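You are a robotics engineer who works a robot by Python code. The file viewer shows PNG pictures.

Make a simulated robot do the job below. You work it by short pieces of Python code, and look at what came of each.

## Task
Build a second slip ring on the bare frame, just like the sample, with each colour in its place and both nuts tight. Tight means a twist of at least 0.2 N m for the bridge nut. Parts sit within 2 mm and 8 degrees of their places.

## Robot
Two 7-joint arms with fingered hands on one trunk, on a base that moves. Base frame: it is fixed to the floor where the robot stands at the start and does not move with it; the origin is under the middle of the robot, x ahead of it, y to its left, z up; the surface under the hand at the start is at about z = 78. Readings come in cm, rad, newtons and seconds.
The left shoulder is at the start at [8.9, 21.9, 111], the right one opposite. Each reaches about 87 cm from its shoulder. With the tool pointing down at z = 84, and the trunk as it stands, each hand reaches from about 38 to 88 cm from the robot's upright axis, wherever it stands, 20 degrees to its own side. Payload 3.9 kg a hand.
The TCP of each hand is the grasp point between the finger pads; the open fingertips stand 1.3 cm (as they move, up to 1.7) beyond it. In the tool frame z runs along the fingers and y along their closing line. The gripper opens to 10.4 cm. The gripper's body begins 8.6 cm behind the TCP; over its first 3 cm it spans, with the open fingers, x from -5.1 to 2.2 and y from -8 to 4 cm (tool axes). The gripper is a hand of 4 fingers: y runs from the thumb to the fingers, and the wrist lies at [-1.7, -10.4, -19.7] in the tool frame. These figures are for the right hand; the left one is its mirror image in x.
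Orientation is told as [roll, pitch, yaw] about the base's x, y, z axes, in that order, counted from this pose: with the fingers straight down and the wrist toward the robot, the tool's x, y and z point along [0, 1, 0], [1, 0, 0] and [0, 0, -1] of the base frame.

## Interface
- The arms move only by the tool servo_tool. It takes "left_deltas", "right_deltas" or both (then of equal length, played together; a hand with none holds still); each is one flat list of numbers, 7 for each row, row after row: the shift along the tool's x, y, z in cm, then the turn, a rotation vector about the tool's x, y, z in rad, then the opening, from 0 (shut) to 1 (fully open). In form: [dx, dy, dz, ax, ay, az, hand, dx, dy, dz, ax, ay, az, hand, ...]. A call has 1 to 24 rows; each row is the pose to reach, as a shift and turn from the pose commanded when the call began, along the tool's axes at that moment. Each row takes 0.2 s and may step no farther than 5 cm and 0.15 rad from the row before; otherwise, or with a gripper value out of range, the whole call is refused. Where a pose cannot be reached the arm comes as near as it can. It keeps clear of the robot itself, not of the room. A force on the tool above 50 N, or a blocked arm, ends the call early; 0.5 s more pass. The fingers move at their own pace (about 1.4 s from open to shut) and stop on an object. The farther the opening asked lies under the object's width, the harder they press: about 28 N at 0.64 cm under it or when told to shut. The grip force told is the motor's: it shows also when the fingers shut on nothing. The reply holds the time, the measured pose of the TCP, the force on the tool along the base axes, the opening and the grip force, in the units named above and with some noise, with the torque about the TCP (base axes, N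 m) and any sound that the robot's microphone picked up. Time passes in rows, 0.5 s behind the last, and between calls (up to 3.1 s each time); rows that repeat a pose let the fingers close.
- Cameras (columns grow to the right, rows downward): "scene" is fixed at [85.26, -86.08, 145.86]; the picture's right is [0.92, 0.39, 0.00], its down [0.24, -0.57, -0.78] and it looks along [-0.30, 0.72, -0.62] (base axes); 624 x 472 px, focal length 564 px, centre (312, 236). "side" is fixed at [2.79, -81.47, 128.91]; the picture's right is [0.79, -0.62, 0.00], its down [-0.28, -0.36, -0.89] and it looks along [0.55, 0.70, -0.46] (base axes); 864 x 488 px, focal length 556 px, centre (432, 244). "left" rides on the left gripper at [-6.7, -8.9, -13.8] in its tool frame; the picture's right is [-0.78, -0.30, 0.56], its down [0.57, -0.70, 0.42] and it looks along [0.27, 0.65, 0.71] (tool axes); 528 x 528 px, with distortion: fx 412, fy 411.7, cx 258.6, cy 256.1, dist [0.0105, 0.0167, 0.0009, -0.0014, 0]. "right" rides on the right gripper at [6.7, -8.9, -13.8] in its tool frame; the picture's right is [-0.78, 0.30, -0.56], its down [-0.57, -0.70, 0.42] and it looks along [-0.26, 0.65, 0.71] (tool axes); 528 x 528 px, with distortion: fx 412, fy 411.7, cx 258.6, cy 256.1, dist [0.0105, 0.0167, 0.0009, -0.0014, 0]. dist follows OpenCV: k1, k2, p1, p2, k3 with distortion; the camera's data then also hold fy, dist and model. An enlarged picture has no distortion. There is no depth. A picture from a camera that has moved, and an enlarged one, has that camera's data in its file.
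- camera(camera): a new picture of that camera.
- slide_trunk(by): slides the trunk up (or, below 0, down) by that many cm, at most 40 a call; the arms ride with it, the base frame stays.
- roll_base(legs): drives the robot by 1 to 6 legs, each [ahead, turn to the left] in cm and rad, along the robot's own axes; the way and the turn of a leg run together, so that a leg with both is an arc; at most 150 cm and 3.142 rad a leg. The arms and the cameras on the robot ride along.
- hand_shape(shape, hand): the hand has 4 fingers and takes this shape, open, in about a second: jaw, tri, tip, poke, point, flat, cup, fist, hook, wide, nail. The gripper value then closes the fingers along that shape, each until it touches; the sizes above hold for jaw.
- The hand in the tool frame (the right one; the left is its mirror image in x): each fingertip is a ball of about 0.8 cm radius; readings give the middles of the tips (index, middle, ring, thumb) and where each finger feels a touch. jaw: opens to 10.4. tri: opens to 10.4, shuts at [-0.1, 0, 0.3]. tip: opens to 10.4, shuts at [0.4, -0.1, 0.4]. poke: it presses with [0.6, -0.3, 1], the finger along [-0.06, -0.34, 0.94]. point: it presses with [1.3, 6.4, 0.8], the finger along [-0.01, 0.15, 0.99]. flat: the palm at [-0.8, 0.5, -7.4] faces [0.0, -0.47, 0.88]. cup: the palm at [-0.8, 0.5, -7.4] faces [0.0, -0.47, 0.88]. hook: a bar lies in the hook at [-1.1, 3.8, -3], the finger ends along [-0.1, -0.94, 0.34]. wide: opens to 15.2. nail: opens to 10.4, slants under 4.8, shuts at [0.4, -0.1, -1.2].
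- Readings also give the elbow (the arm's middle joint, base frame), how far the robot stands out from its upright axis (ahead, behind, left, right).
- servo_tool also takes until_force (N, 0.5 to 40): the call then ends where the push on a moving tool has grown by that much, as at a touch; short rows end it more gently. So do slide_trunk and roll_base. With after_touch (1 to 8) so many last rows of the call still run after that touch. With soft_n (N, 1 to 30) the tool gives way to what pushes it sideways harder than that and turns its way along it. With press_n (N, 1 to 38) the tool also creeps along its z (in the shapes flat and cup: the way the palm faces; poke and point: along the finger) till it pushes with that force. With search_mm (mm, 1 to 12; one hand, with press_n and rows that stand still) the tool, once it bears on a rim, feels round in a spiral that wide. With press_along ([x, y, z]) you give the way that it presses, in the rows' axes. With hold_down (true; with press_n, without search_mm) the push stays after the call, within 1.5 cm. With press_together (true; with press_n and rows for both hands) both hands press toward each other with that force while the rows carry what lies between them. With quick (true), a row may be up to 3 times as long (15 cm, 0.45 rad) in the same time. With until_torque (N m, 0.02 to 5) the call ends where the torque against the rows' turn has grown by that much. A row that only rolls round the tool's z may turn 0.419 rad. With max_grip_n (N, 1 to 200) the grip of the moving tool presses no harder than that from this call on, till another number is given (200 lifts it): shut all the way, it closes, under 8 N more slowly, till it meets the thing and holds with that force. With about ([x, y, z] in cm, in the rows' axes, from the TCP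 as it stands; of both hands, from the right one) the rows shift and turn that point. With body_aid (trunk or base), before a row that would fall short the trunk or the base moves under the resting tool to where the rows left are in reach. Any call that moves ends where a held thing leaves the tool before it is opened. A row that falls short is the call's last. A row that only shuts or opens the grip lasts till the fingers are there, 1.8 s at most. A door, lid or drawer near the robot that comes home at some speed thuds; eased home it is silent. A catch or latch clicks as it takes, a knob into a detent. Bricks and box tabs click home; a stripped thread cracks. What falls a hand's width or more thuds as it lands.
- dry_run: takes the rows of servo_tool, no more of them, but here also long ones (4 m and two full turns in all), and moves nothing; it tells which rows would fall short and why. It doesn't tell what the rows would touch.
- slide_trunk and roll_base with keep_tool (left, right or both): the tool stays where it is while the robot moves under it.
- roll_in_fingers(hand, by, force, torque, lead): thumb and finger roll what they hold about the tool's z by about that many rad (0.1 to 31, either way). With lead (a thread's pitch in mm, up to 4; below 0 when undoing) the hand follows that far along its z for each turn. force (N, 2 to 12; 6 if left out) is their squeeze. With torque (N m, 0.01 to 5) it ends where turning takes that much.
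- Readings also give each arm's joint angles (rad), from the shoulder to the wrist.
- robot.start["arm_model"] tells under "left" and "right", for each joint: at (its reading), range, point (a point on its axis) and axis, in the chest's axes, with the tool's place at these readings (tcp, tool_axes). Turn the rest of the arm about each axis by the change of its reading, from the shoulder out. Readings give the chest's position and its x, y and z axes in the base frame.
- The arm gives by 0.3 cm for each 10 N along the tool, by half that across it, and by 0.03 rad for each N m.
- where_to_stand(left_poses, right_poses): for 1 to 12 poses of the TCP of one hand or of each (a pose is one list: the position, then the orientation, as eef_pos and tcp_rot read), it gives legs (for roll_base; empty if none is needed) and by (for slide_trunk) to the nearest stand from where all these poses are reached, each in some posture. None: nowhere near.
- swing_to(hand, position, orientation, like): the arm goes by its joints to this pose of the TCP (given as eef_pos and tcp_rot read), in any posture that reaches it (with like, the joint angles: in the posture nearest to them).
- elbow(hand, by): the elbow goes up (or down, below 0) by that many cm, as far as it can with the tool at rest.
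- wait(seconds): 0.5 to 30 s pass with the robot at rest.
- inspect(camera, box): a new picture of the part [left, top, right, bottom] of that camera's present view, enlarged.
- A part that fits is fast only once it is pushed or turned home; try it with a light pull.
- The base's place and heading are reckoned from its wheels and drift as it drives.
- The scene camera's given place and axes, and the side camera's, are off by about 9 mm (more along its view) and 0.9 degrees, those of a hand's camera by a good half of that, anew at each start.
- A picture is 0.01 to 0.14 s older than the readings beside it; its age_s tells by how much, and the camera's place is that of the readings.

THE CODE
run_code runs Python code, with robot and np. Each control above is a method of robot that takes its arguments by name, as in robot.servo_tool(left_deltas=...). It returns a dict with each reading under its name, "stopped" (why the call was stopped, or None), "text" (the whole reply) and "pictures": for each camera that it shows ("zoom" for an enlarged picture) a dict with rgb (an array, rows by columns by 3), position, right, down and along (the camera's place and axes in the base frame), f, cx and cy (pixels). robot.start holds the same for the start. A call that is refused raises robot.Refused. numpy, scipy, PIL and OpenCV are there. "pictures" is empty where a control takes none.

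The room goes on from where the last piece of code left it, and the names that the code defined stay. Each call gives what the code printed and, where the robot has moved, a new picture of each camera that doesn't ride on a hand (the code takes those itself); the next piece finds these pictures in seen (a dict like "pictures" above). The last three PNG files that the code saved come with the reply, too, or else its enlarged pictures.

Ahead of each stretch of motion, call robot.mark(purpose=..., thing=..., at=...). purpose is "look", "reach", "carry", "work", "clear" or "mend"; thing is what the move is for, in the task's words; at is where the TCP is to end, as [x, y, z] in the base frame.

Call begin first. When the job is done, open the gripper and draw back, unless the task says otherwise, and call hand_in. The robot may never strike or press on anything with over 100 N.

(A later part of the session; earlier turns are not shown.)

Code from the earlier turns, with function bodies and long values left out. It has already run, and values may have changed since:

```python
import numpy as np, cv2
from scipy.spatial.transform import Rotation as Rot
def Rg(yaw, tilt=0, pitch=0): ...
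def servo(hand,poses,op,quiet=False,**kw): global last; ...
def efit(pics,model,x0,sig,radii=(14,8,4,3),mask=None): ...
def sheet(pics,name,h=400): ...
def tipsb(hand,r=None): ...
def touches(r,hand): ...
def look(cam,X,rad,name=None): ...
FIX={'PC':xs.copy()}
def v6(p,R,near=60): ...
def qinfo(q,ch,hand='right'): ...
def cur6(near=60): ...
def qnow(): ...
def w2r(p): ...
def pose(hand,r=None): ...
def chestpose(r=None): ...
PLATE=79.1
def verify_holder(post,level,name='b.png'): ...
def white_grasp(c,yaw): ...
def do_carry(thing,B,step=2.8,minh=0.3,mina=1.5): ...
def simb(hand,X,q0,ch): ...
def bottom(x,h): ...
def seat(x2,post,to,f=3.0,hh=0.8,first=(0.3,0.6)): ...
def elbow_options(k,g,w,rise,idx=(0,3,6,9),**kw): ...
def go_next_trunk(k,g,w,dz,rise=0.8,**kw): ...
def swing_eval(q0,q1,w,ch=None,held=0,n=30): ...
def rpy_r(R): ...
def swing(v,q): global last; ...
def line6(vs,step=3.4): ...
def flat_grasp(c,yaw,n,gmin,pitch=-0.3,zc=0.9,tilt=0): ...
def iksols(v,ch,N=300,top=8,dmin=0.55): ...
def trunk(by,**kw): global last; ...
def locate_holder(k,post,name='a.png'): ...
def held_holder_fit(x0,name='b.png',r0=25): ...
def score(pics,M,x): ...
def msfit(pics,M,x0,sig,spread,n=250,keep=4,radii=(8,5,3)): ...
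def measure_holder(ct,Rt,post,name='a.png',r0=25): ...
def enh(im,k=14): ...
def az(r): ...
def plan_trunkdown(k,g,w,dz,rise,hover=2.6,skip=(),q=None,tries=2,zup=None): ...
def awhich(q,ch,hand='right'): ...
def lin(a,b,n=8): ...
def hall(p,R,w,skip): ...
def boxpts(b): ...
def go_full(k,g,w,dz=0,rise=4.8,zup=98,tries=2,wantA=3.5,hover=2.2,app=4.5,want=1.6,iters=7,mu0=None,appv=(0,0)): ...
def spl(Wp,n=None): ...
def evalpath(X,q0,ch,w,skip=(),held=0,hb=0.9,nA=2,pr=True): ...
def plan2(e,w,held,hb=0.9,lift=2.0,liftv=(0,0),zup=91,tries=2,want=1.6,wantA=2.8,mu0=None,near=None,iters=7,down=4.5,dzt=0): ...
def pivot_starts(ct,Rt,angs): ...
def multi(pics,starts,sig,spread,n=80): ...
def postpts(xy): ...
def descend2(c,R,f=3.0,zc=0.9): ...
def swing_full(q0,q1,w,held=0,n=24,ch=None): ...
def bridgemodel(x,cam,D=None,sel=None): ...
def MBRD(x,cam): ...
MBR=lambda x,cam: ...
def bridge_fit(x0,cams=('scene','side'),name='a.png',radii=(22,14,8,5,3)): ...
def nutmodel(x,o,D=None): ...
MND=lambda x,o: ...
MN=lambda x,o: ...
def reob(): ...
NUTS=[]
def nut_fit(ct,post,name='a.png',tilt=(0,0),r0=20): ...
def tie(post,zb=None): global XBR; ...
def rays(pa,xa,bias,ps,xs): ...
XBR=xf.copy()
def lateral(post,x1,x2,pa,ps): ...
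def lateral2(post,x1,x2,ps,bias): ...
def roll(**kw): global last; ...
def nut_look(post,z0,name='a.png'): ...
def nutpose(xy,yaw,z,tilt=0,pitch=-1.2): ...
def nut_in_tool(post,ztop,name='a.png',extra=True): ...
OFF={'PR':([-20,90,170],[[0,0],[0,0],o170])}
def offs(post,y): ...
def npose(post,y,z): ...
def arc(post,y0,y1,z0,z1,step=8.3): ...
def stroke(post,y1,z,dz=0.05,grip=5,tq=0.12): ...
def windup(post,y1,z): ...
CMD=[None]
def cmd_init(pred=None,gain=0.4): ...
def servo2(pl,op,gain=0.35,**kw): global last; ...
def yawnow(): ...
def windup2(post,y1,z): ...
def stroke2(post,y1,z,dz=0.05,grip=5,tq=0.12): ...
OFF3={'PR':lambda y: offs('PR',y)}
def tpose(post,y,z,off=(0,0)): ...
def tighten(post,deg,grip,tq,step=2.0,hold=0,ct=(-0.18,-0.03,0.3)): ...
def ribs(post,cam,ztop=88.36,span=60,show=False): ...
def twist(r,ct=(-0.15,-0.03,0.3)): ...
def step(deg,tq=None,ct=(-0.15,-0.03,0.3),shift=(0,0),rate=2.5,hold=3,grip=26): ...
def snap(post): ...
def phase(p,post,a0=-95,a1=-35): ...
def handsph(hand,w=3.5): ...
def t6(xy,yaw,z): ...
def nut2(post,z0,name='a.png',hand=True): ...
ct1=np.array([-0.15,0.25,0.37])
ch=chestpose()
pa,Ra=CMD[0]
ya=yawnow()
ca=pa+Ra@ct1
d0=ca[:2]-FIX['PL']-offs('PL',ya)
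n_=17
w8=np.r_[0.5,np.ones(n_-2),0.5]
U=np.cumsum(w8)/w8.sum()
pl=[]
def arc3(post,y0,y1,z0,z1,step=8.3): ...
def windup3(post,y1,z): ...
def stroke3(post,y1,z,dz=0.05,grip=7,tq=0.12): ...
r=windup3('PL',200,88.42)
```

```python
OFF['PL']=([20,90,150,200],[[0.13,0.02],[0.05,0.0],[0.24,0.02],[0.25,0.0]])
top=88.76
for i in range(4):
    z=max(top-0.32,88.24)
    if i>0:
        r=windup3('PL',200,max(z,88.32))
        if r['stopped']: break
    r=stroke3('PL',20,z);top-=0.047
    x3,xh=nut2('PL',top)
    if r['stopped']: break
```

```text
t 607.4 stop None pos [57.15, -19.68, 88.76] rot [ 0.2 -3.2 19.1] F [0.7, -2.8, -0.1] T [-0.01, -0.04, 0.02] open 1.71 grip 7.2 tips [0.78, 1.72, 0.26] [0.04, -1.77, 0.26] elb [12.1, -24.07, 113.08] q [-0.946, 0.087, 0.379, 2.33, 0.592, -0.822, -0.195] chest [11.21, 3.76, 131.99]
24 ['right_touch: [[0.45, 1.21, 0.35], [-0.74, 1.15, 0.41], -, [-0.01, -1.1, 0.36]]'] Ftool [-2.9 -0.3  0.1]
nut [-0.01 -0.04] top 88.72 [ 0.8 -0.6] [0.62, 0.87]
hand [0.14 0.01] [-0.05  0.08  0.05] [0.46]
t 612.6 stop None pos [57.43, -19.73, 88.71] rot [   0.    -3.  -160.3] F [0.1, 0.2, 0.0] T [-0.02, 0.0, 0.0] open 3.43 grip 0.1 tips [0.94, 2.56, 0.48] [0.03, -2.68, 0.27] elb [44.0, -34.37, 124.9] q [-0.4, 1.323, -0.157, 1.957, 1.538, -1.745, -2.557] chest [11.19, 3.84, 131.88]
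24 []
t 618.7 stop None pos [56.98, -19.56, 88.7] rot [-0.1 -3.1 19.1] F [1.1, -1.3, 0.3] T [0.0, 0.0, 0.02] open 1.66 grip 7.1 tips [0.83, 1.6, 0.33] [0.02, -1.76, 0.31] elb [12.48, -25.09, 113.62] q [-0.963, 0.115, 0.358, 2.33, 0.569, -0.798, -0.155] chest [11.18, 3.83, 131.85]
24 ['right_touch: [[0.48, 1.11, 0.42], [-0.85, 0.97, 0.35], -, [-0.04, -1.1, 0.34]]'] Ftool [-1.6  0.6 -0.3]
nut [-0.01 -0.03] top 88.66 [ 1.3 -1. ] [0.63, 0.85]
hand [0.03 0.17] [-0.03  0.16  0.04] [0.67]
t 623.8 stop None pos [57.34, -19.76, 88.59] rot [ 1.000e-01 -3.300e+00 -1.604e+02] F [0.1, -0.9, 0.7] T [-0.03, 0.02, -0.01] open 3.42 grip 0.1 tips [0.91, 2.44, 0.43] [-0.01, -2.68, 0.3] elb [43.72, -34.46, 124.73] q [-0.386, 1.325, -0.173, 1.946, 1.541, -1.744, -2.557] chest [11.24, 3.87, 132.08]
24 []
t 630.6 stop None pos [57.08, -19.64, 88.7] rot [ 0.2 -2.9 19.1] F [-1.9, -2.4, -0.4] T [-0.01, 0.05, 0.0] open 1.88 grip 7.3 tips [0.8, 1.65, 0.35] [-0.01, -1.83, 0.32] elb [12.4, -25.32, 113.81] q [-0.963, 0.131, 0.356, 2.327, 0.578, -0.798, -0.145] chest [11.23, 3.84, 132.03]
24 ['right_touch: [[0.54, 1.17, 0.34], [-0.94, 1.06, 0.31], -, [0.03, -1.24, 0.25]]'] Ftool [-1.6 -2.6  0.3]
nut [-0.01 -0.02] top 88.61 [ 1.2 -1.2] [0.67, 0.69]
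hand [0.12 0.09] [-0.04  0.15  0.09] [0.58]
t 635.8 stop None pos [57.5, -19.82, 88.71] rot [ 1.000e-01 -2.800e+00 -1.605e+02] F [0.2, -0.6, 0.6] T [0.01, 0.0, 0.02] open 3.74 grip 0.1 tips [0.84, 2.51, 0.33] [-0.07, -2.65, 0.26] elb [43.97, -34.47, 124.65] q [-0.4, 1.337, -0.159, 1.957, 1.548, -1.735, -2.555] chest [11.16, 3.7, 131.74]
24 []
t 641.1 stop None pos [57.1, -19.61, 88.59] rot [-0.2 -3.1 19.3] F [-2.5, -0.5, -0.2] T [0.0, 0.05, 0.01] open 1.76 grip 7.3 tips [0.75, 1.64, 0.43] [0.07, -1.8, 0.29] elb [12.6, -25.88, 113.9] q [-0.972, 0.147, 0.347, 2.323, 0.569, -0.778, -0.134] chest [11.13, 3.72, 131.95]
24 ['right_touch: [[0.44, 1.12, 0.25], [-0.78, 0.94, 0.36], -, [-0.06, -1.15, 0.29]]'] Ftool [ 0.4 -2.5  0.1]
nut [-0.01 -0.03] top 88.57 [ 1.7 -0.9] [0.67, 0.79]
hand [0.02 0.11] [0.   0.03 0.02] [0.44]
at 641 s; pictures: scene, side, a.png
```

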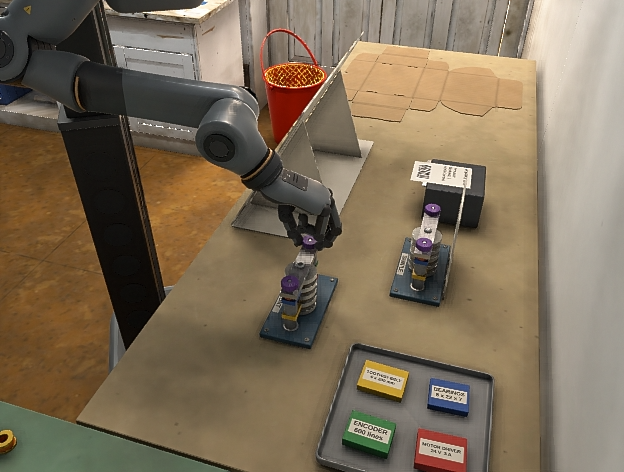

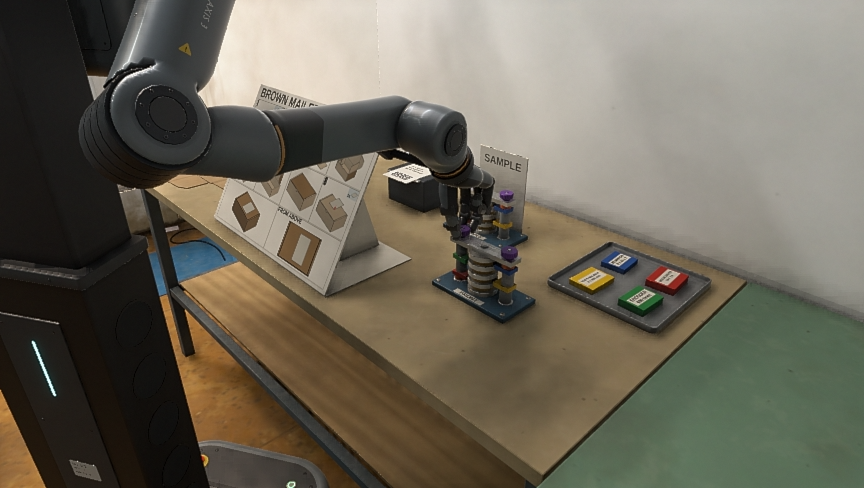

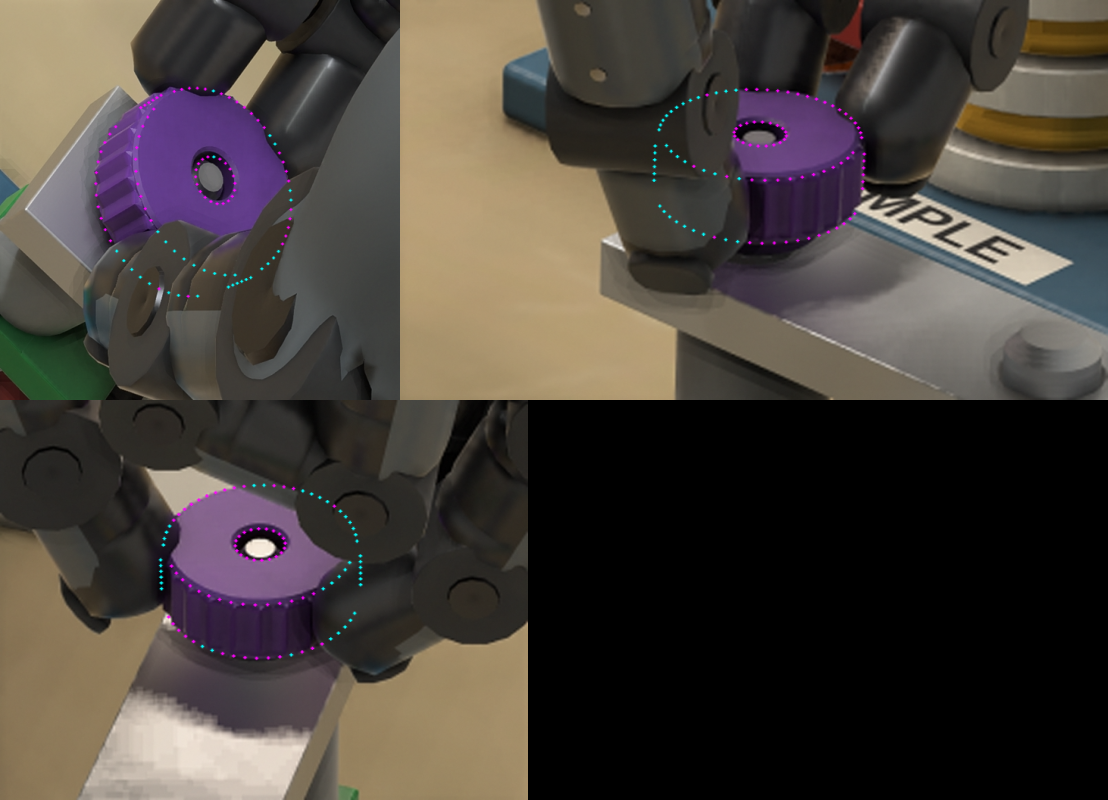

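```python
OFF['PL']=([20,90,150,200],[[0.11,-0.03],[0.05,0.0],[0.24,0.02],[0.25,0.0]])
top=88.57
for i in range(3):
    z=max(top-0.32,88.22)
    r=windup3('PL',200,88.3)
    if r['stopped']: break
    r=stroke3('PL',20,z,dz=0.04,tq=0.1);top-=0.048
    x3,xh=nut2('PL',top)
    if r['stopped']: break
```

```text
t 646.2 stop None pos [57.41, -19.86, 88.69] rot [ 1.000e-01 -3.200e+00 -1.605e+02] F [0.0, -0.6, -0.7] T [-0.03, 0.01, 0.01] open 3.67 grip 0.0 tips [0.86, 2.49, 0.45] [0.04, -2.67, 0.34] elb [44.22, -34.2, 125.11] q [-0.387, 1.349, -0.182, 1.948, 1.562, -1.728, -2.559] chest [11.13, 3.72, 131.71]
24 []
t 652.5 stop None pos [57.25, -19.68, 88.59] rot [-0.1 -2.9 19.5] F [-0.9, -2.1, -0.1] T [0.02, 0.03, 0.03] open 1.98 grip 7.1 tips [0.84, 1.62, 0.25] [0.03, -1.85, 0.37] elb [12.68, -25.1, 113.76] q [-0.955, 0.12, 0.367, 2.323, 0.588, -0.808, -0.171] chest [11.16, 3.71, 131.8]
24 ['right_touch: [[0.49, 1.17, 0.31], [-0.79, 0.98, 0.33], -, [-0.01, -1.14, 0.31]]'] Ftool [-1.7 -1.6  0. ]
nut [-0.01 -0.03] top 88.54 [ 1.  -0.8] [0.7, 0.75]
hand [0.19 0.08] [0.02 0.06 0.05] [0.51]
t 657.7 stop None pos [57.5, -19.84, 88.71] rot [  -0.2   -3.  -160.3] F [1.5, 0.8, 0.8] T [0.01, 0.03, 0.05] open 3.67 grip 0.2 tips [0.89, 2.68, 0.37] [-0.01, -2.66, 0.25] elb [43.68, -34.43, 124.41] q [-0.4, 1.311, -0.155, 1.946, 1.531, -1.751, -2.566] chest [11.27, 3.76, 132.12]
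24 []
t 663.8 stop None pos [57.14, -19.62, 88.57] rot [ 0.2 -3.  19.4] F [-2.9, -2.8, 1.0] T [-0.01, 0.03, 0.02] open 1.74 grip 7.3 tips [0.8, 1.59, 0.31] [-0.11, -1.88, 0.31] elb [12.73, -26.17, 114.28] q [-0.979, 0.166, 0.34, 2.314, 0.576, -0.766, -0.117] chest [11.25, 3.71, 132.17]
24 ['right_touch: [[0.47, 1.11, 0.35], [-0.88, 1.04, 0.36], -, [0.05, -1.21, 0.37]]'] Ftool [-1.6 -3.6 -1.2]
nut [-0.01 -0.03] top 88.49 [ 1.7 -1. ] [0.55, 0.85]
hand [0.11 0.1 ] [-0.02  0.08  0.08] [0.49]
t 668.9 stop None pos [57.41, -19.73, 88.78] rot [   0.2   -2.9 -160.5] F [0.6, 0.0, -0.2] T [0.0, 0.01, 0.01] open 3.5 grip 0.0 tips [0.88, 2.44, 0.45] [-0.07, -2.67, 0.33] elb [43.66, -34.19, 124.33] q [-0.398, 1.302, -0.152, 1.95, 1.52, -1.758, -2.557] chest [11.28, 3.77, 132.15]
24 []
t 674.1 stop None pos [57.18, -19.73, 88.5] rot [ 0.3 -2.9 19.1] F [-1.1, -0.2, 0.6] T [-0.01, -0.01, 0.02] open 1.66 grip 7.1 tips [0.8, 1.58, 0.41] [0.01, -1.8, 0.35] elb [12.37, -25.98, 114.1] q [-0.97, 0.141, 0.351, 2.323, 0.576, -0.785, -0.134] chest [11.12, 3.72, 131.88]
24 ['right_touch: [[0.59, 0.96, 0.42], [-0.83, 0.94, 0.4], -, [-0.07, -1.2, 0.26]]'] Ftool [ 0.2 -1.1 -0.7]
nut [-0.01 -0.02] top 88.44 [ 1.3 -0.8] [0.56, 0.84]
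hand [ 0.17 -0.01] [-0.03  0.09  0.06] [0.58]
at 674 s; pictures: scene, side, a.png
```

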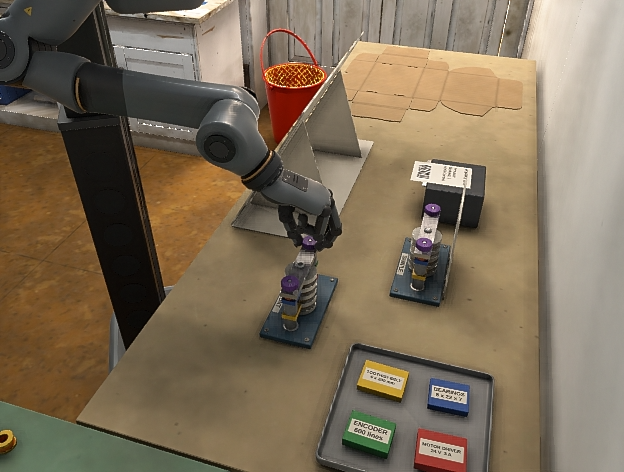

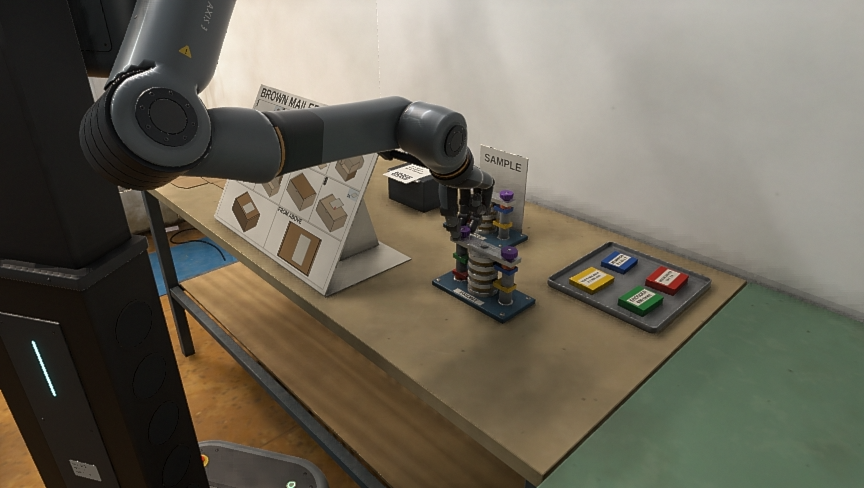

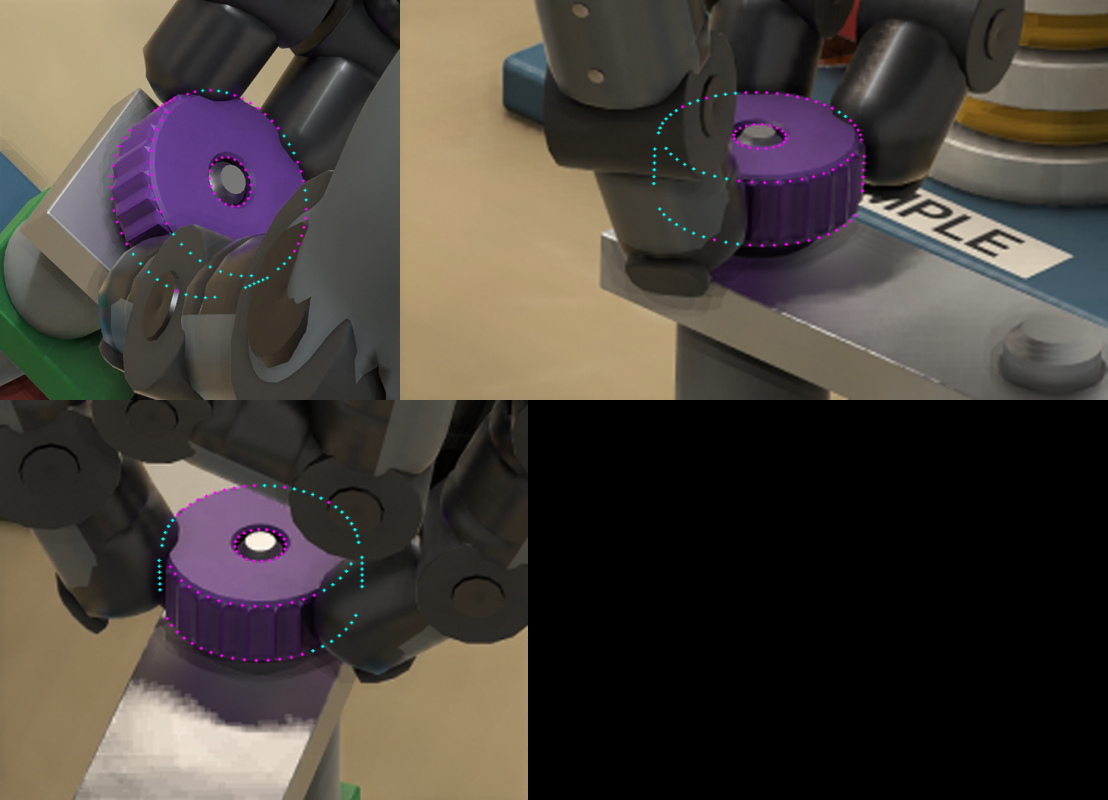

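```python
OFF['PL']=([20,90,150,200],[[0.05,-0.07],[0.05,0.0],[0.24,0.02],[0.25,0.0]])
top=88.44
for i in range(2):
    r=windup3('PL',200,88.28)
    if r['stopped']: break
    r=stroke3('PL',20,88.17,dz=0.02,grip=11,tq=0.09);top-=0.045
    if r['stopped']: break
    x3,xh=nut2('PL',top)
x1,t=nut_in_tool('PL',88.37,'b.png');print(tipsb('right')[:,2].round(2))
```

```text
t 679.1 stop None pos [57.47, -19.69, 88.58] rot [   0.2   -3.  -160.5] F [-0.5, -0.2, -0.5] T [-0.04, 0.01, 0.01] open 3.51 grip 0.0 tips [0.93, 2.59, 0.41] [-0.01, -2.7, 0.27] elb [44.28, -34.43, 124.9] q [-0.393, 1.346, -0.176, 1.955, 1.553, -1.726, -2.553] chest [11.13, 3.76, 131.86]
24 []
t 685.8 stop None pos [57.14, -19.61, 88.56] rot [-0.1 -2.9 19.5] F [0.5, -2.2, -0.7] T [-0.01, -0.01, 0.02] open 1.81 grip 11.3 tips [0.86, 1.6, 0.33] [-0.11, -1.85, 0.16] elb [12.23, -24.04, 113.08] q [-0.942, 0.093, 0.372, 2.323, 0.585, -0.819, -0.195] chest [11.19, 3.81, 132.01]
24 ['right_touch: [[0.48, 1.09, 0.31], [-0.86, 0.98, 0.44], -, [0.0, -1.25, 0.31]]'] Ftool [-2.2 -0.3  0.7]
nut [ 0.01 -0.02] top 88.4 [1. 0.] [0.54, 0.71]
hand [0.2  0.08] [-0.08  0.15  0.17] [0.66]
t 691.0 stop None pos [57.49, -19.72, 88.66] rot [-1.000e-01 -2.900e+00 -1.607e+02] F [-0.2, 0.7, 0.4] T [0.02, 0.02, 0.01] open 3.61 grip 0.1 tips [0.89, 2.48, 0.41] [-0.01, -2.61, 0.28] elb [43.52, -34.01, 123.56] q [-0.407, 1.292, -0.133, 1.951, 1.518, -1.773, -2.559] chest [11.22, 3.82, 131.83]
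24 []
t 695.0 stop stopped in row 17 (right hand): the torque grew by the amount asked; the commanded pose is now the measured one pos [57.1, -19.79, 88.48] rot [ 0.2 -3.  78.4] F [0.1, -1.1, -0.2] T [0.02, 0.0, 0.1] open 1.81 grip 11.4 tips [0.84, 1.56, 0.45] [-0.13, -1.8, 0.19] elb [25.03, -37.29, 122.21] q [-0.995, 0.801, 0.471, 2.056, 1.712, -0.96, -1.26] chest [11.16, 3.74, 132.03]
24 ['right_touch: [[0.47, 1.1, 0.38], [-0.87, 1.07, 0.38], -, [-0.04, -1.2, 0.16]]'] Ftool [-0.3 -1.1  0.1]
yaw 79 nut [0.08 0.04] tool [-0.06  0.13  0.12] [0.68]
[88.12 88.23 94.97 88.2 ]
at 695 s; pictures: scene, side, a.png, b.png
```

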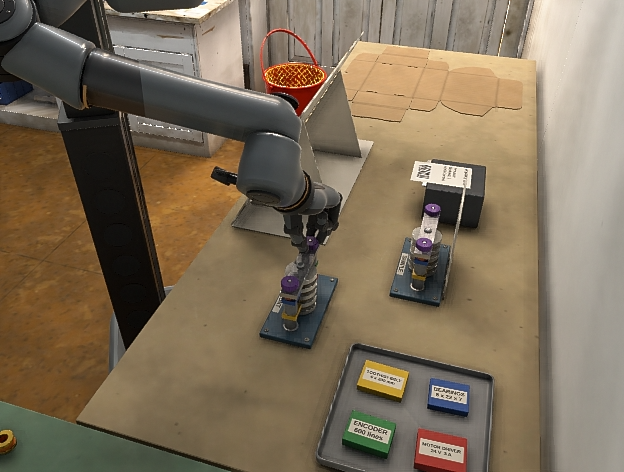

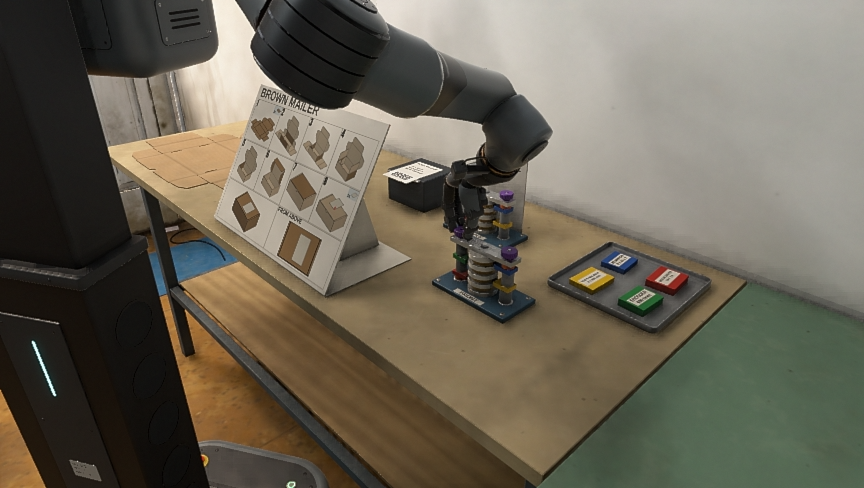

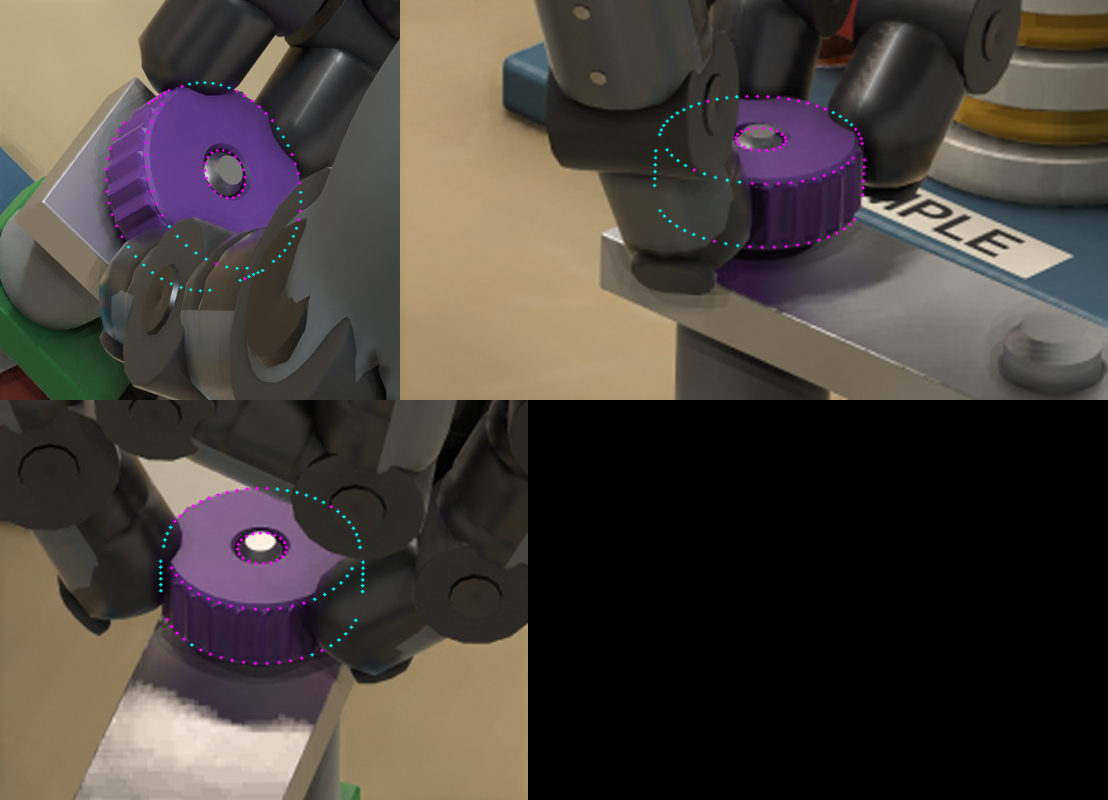

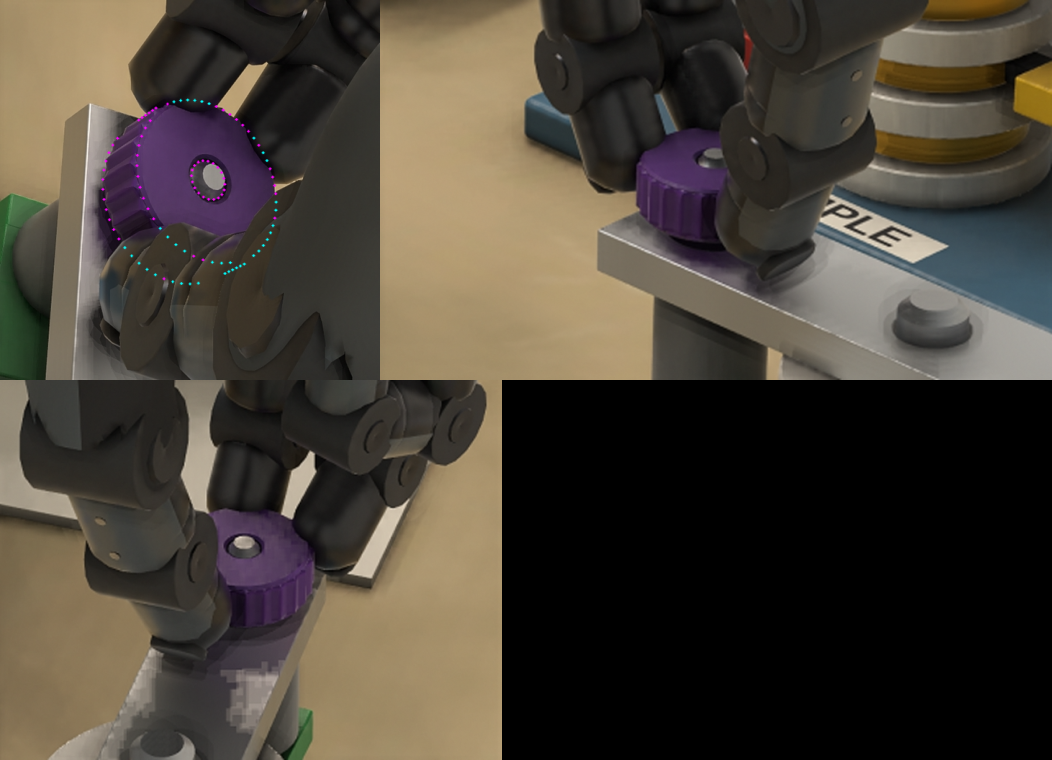

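```python
def twist_home(deg,tq,ct,shift,rate=6,pre=2,grip=28,dz=-0.04):
    pa,Ra=CMD[0];c=pa+Ra@np.array(ct);n=int(round(deg/rate));pl=[(pa+Ra@np.r_[shift,0]*0.15*(i+1)+[0,0,dz*(i+1)/pre],Ra) for i in range(pre)]
    for i in range(n):
        u=(i+1)/n;Rz=Rot.from_euler('z',-np.radians(deg*u)).as_matrix();pl.append((c+Rz@(pa-c)+Rz@Ra@np.r_[shift,0]*(0.3+0.7*u)+[0,0,dz],Rz@Ra))
    r=servo2(pl,0.0,gain=0.0,max_grip_n=grip,until_torque=tq);Rh=pose('right')[1]
    print(touches(r,'right'),r['right_fingertips'],[l for l in r['text'].split('\n') if 'sound' in l],'Ftool',(Rh.T@r['right_contact_force']).round(1),'twist',twist(r,ct));return r
r=twist_home(42,0.2,(-0.15,0.0,0.3),(-0.28,0))
x1,t=nut_in_tool('PL',88.36,'b.png');print(tipsb('right')[:,2].round(2))
```

```text
t 697.9 stop None pos [57.08, -19.64, 88.44] rot [ 0.3 -3.1 36.4] F [-3.7, 2.3, 0.1] T [-0.01, 0.04, 0.28] open 1.45 grip 28.0 tips [0.84, 1.56, 0.45] [-0.21, -1.7, 0.16] elb [14.94, -28.8, 114.94] q [-0.963, 0.267, 0.449, 2.272, 0.977, -0.853, -0.536] chest [11.28, 3.75, 131.85]
['right_touch: [[0.48, 1.09, 0.33], [-0.76, 1.13, 0.32], -, [-0.02, -1.28, 0.29]]'] [[0.84, 1.56, 0.45], [-1.12, 1.5, 0.28], [-3.02, -0.55, -6.54], [-0.21, -1.7, 0.16]] [] Ftool [ 4.1 -1.6 -0.2] twist 0.282
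yaw 37 nut [0.03 0.12] tool [0.   0.08 0.08] [0.73]
[88.08 88.24 94.93 88.19]
at 698 s; pictures: scene, side, b.png
```

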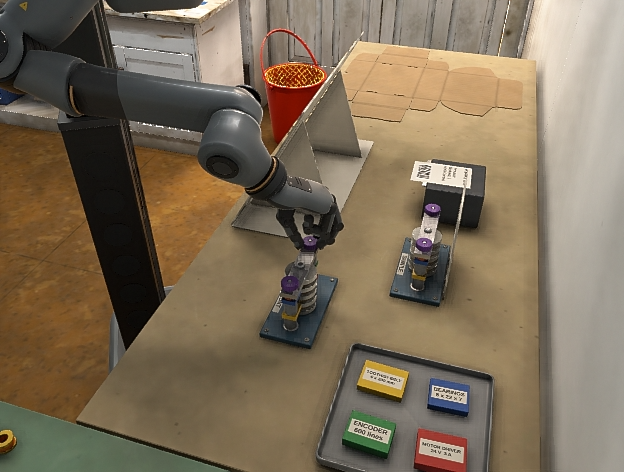

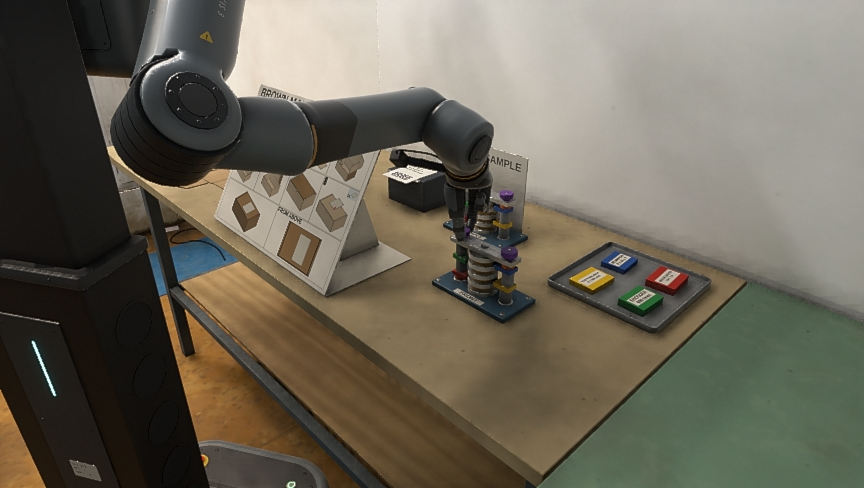

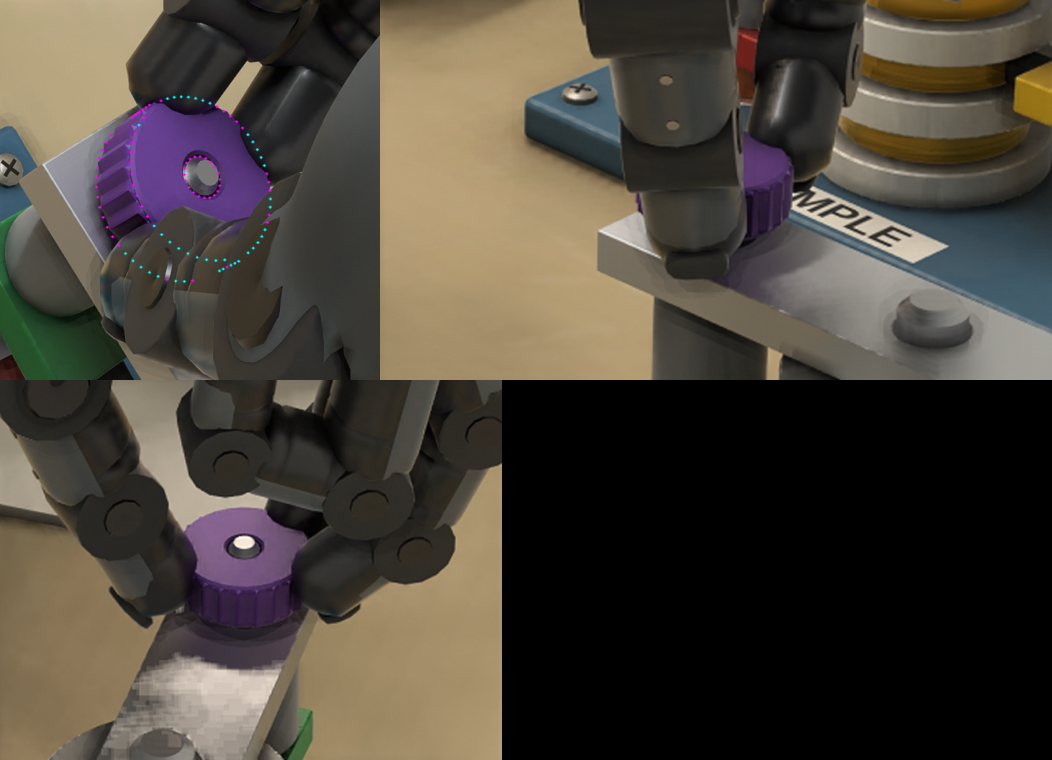

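```python
NUTS.append('PL');reob()
c6=cur6(40);end=np.array([52.5,-28.0,106.0,37.0,0,0])
Xp=np.array([c6,c6+[0,0,1.0,0,0,0],c6+[0,0,2.6,0,0,0.4],c6+[-0.3,-0.6,5.0,0,0,0.9],c6+[-1.0,-1.9,8.0,0,0,1.5],c6+[-2.2,-3.9,11.2,0,0,2.1],c6+[-3.6,-6.2,14.2,0,0,2.6],c6+[-4.7,-8.0,16.4,0,0,2.9],end])
ch=chestpose();Qs=simb('right',Xp[None],qnow(),ch)[0][0]
ops=np.array([4.0,4.0,4.2,6.0,8.0,10.4,10.4,10.4,10.4])
for j in range(len(Xp)): print(Xp[j].round(1),qinfo(Qs[j],ch),hall(Xp[j][:3],Rg(*Xp[j][3:]),ops[j],('bridge','PL','stPL','nutPL') if j<2 else ())[:1])
robot.mark(purpose='clear',thing='second bridge nut',at=[float(v) for v in w2r(end[:3])])
pl=[(Xp[0][:3],Rg(*Xp[0][3:]))]*2+[(v[:3],Rg(*v[3:])) for v in Xp[1:]]
r=servo('right',pl,np.r_[4.0,ops]/10.4,max_grip_n=200);print(touches(r,'right'))
```

```text
[ 57.6 -18.9  88.4  37.    0.3  -3.1] q [-0.94  0.22  0.47  2.28  0.96 -0.89 -0.56] elbow [ 15. -27. 114.] arm 12.3 lim 0.21 [('stack', 1.1, [0.0, -2.9, 0.3, 1.0])]
[ 57.6 -18.9  89.4  37.    0.3  -3.1] q [-0.93  0.19  0.5   2.31  0.96 -0.94 -0.57] elbow [ 15. -27. 114.] arm 11.6 lim 0.21 [('stack', 2.0, [0.0, -2.9, 0.3, 1.0])]
[ 57.6 -18.9  91.   37.    0.3  -2.7] q [-0.92  0.17  0.53  2.35  0.96 -1.   -0.56] elbow [ 15. -26. 113.] arm 11.2 lim 0.16 [('nutPL', 1.5, [0.0, -3.0, 0.3, 1.0])]
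[ 57.3 -19.5  93.4  37.    0.3  -2.2] q [-0.92  0.15  0.6   2.4   0.99 -1.08 -0.55] elbow [ 14. -26. 113.] arm 10.9 lim 0.11 [('nutPL', 3.9, [0.9, 3.8, 0.4, 1.0])]
[ 56.6 -20.8  96.4  37.    0.3  -1.6] q [-0.93  0.13  0.7   2.46  1.06 -1.18 -0.55] elbow [ 14. -26. 113.] arm 10.6 lim 0.05 [('nutPL', 6.7, [0.9, 4.8, 0.4, 1.0])]
[ 55.4 -22.8  99.6  37.    0.3  -1. ] q [-0.92  0.1   0.85  2.51  1.16 -1.3  -0.57] elbow [ 14. -25. 113.] arm 10.2 lim 0.00 [('PL', 9.8, [0.9, 6.0, 0.4, 1.0])]
[ 54.  -25.1 102.6  37.    0.3  -0.5] q [-0.91  0.08  1.01  2.53  1.28 -1.41 -0.6 ] elbow [ 13. -25. 113.] arm 10.0 lim -0.02 [('PL', 12.7, [0.9, 6.0, 0.4, 1.0])]
[ 52.9 -26.9 104.8  37.    0.3  -0.2] q [-0.9   0.08  1.14  2.53  1.37 -1.49 -0.61] elbow [ 13. -25. 114.] arm 10.2 lim -0.02 [('board', 14.7, [1.0, 7.2, -1.5, 1.2])]
[ 52.5 -28.  106.   37.    0.    0. ] q [-0.9   0.09  1.2   2.52  1.42 -1.53 -0.62] elbow [ 14. -25. 114.] arm 10.4 lim -0.01 [('board', 15.7, [1.0, 7.2, -1.5, 1.2])]
t 702.2 stop None pos [52.17, -28.9, 106.01] rot [-0.1  0.1 36.3] F [-0.4, 0.3, 0.7] T [-0.01, -0.02, -0.03] open 9.64 grip 0.0 tips [1.18, 5.75, 0.35] [-0.07, -6.05, 0.13] elb [11.2, -28.44, 118.75] q [-1.08, 0.182, 1.129, 2.506, 1.501, -1.342, -0.599] chest [11.18, 3.7, 131.98]
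[]
at 702 s; pictures: scene, side
```

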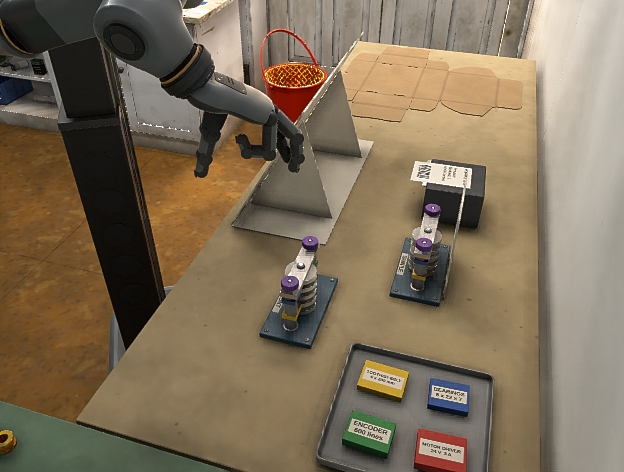

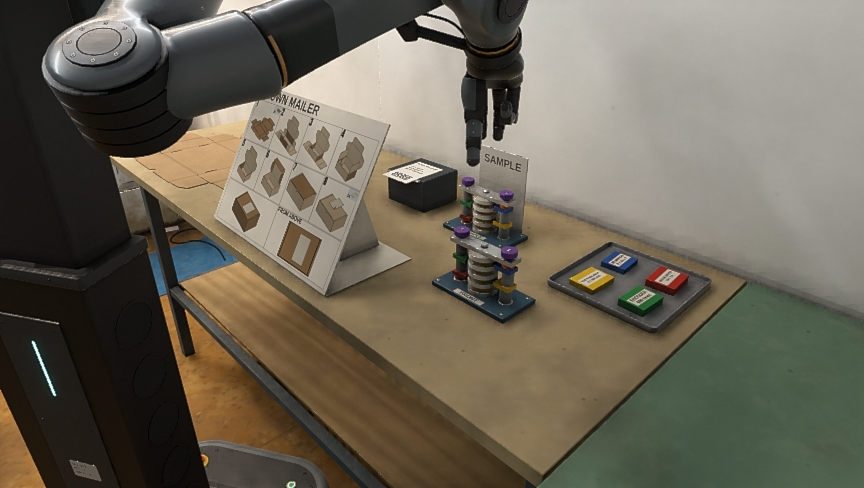

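```python
for post,lv in(('PL',1.52),('PL',4.72),('PR',3.12),('PR',6.32)):
    print(post,lv,end=' ');verify_holder(post,lv,'c.png')
ps=[look('scene',np.r_[FIX['PC'],86.5],7.5),look('side',np.r_[FIX['PC'],86.5],7)]
XBR,q=efit(ps,MBR,XBR,[.1,.1,0.1,.005,.005,0.02],radii=(5,4,3));print('bridge',(XBR[:3]-np.r_[FIX['PC'],PLATE+8]).round(2),np.degrees(XBR[3:]).round(1),q)
for post in('PL','PR'):
    c0=np.r_[FIX[post],88.36];s_=look('side',c0-[0,0,0.9],2.3);b_=look('scene',c0-[0,0,0.9],2.6)
    x3,q,sc=msfit([s_,b_],MN,np.r_[c0,0,0,0,0],[.2,.2,.3,0.06,0.06,0.002,0.01],np.array([.08,.08,.2,.03,.03,0,0]),radii=(8,5,3));print('nut',post,(x3[:2]-FIX[post]).round(2),'top',x3[2].round(2),np.degrees(x3[3:5]).round(1),q)
S0=np.array([74.0,-7.1,83.7]);B0=np.r_[FIX['PC'],83.7]
sheet([look('side',B0,7.2),look('side',S0,7.2)],'a.png',390)
sheet([look('scene',B0,7.5),look('scene',S0,7.5)],'b.png',500)
from PIL import Image
im=Image.new('RGB',(1488,488));im.paste(Image.fromarray(robot.start['pictures']['side']['rgb']),(0,0));im.paste(Image.fromarray(robot.start['pictures']['scene']['rgb']),(864,0));im.save('c.png')
```

```text
PL 1.52 seat [-0.02 -0.01  0.04] [ 0.9 -0.6  3.8] [0.53, 0.78]
PL 4.72 seat [ 0.02  0.05 -0.03] [ 1.1 -0.9 -0.4] [0.8, 0.82]
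PR 3.12 seat [ 0.08 -0.02  0.  ] [ 1.7 -0.   0.5] [0.65, 0.72]
PR 6.32 seat [ 0.09 -0.08 -0.  ] [ 0.2 -0.6 -1. ] [0.61, 0.53]
bridge [ 0.04  0.03 -0.09] [-0.  -0.6 97.3] [0.8, 0.84]
nut PL [-0.01 -0.03] top 88.38 [ 1.6 -1. ] [0.65, 0.74]
nut PR [-0.02 -0.07] top 88.4 [ 1.3 -0.8] [0.7, 0.75]
at 722 s; pictures: a.png, b.png, c.png
```

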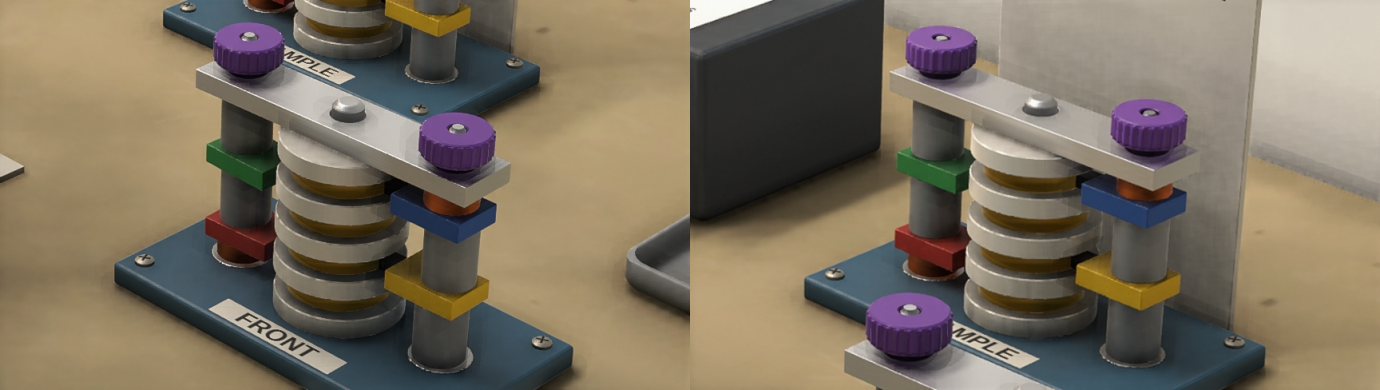

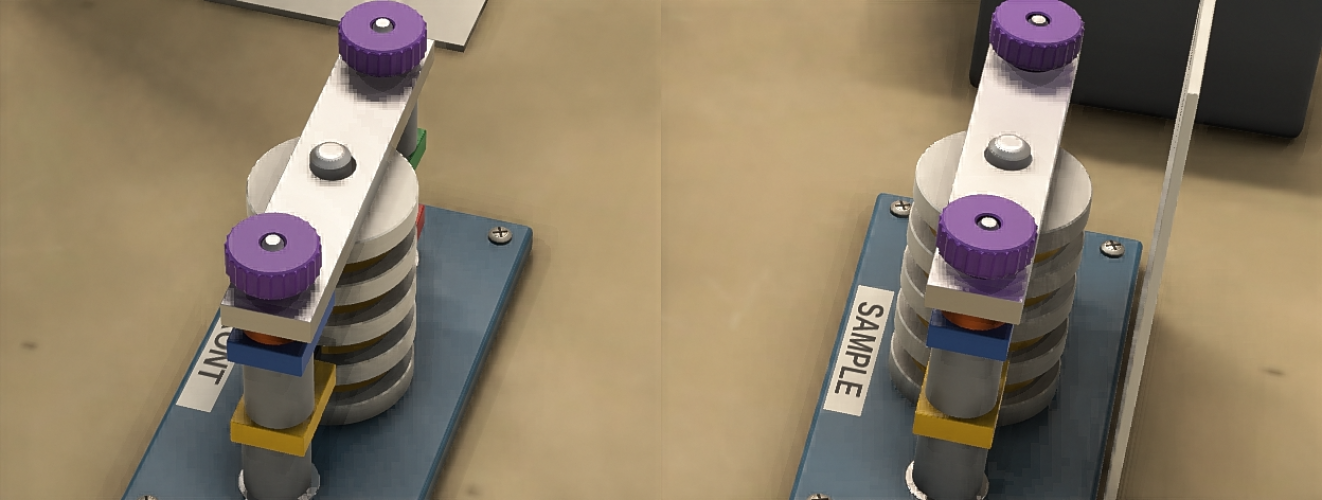

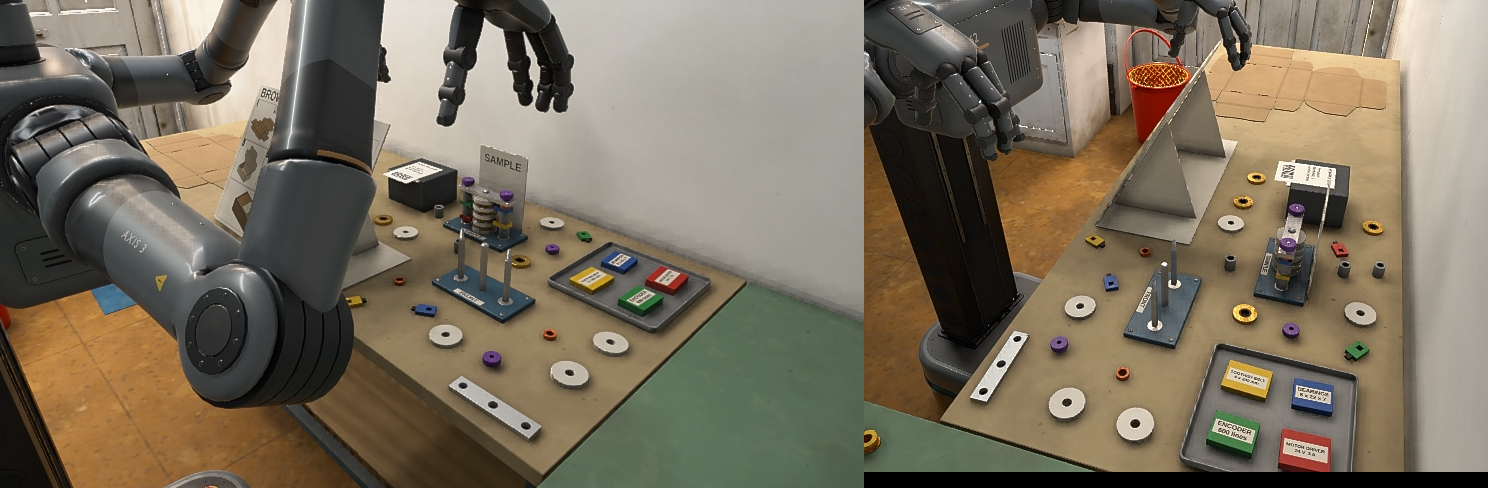

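```python
im=Image.new('RGB',(1488,488))
for cam,x0_ in(('side',0),('scene',864)):
    n_=robot.camera(camera=cam)['pictures'][cam]['rgb'].astype(float);o_=robot.start['pictures'][cam]['rgb'].astype(float)
    im.paste(Image.fromarray(np.stack([o_.mean(2),n_.mean(2),n_.mean(2)],2).astype(np.uint8)),(x0_,0))
im.save('a.png')
```

```text
at 724 s; pictures: a.png
```

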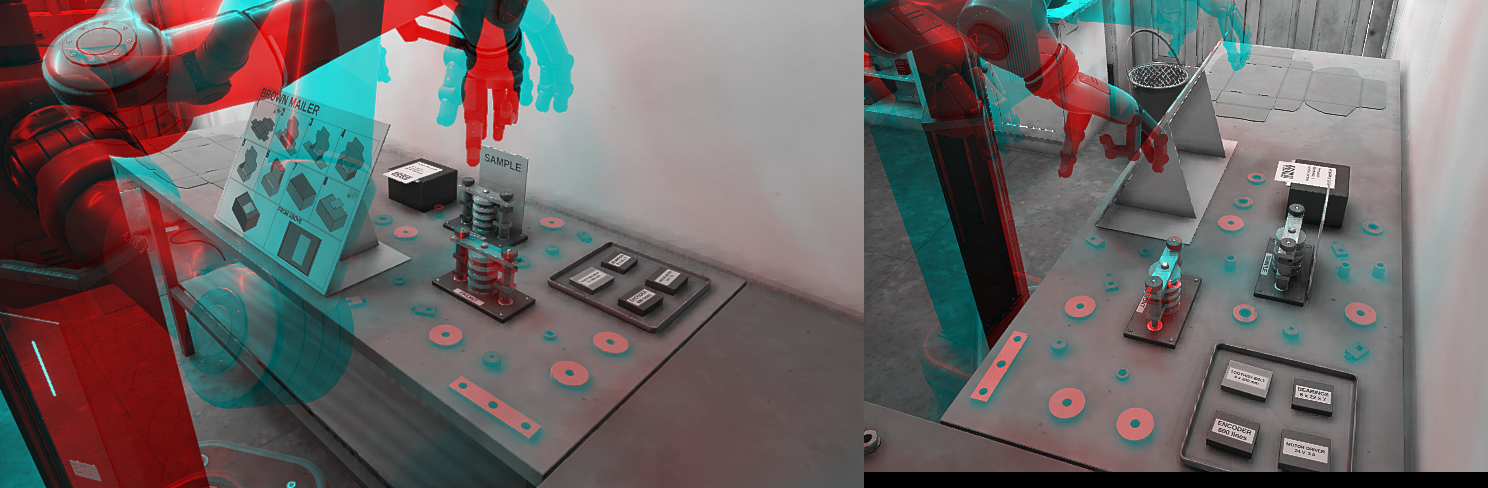

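Request:
hand_in()

```text
Handed in.
```

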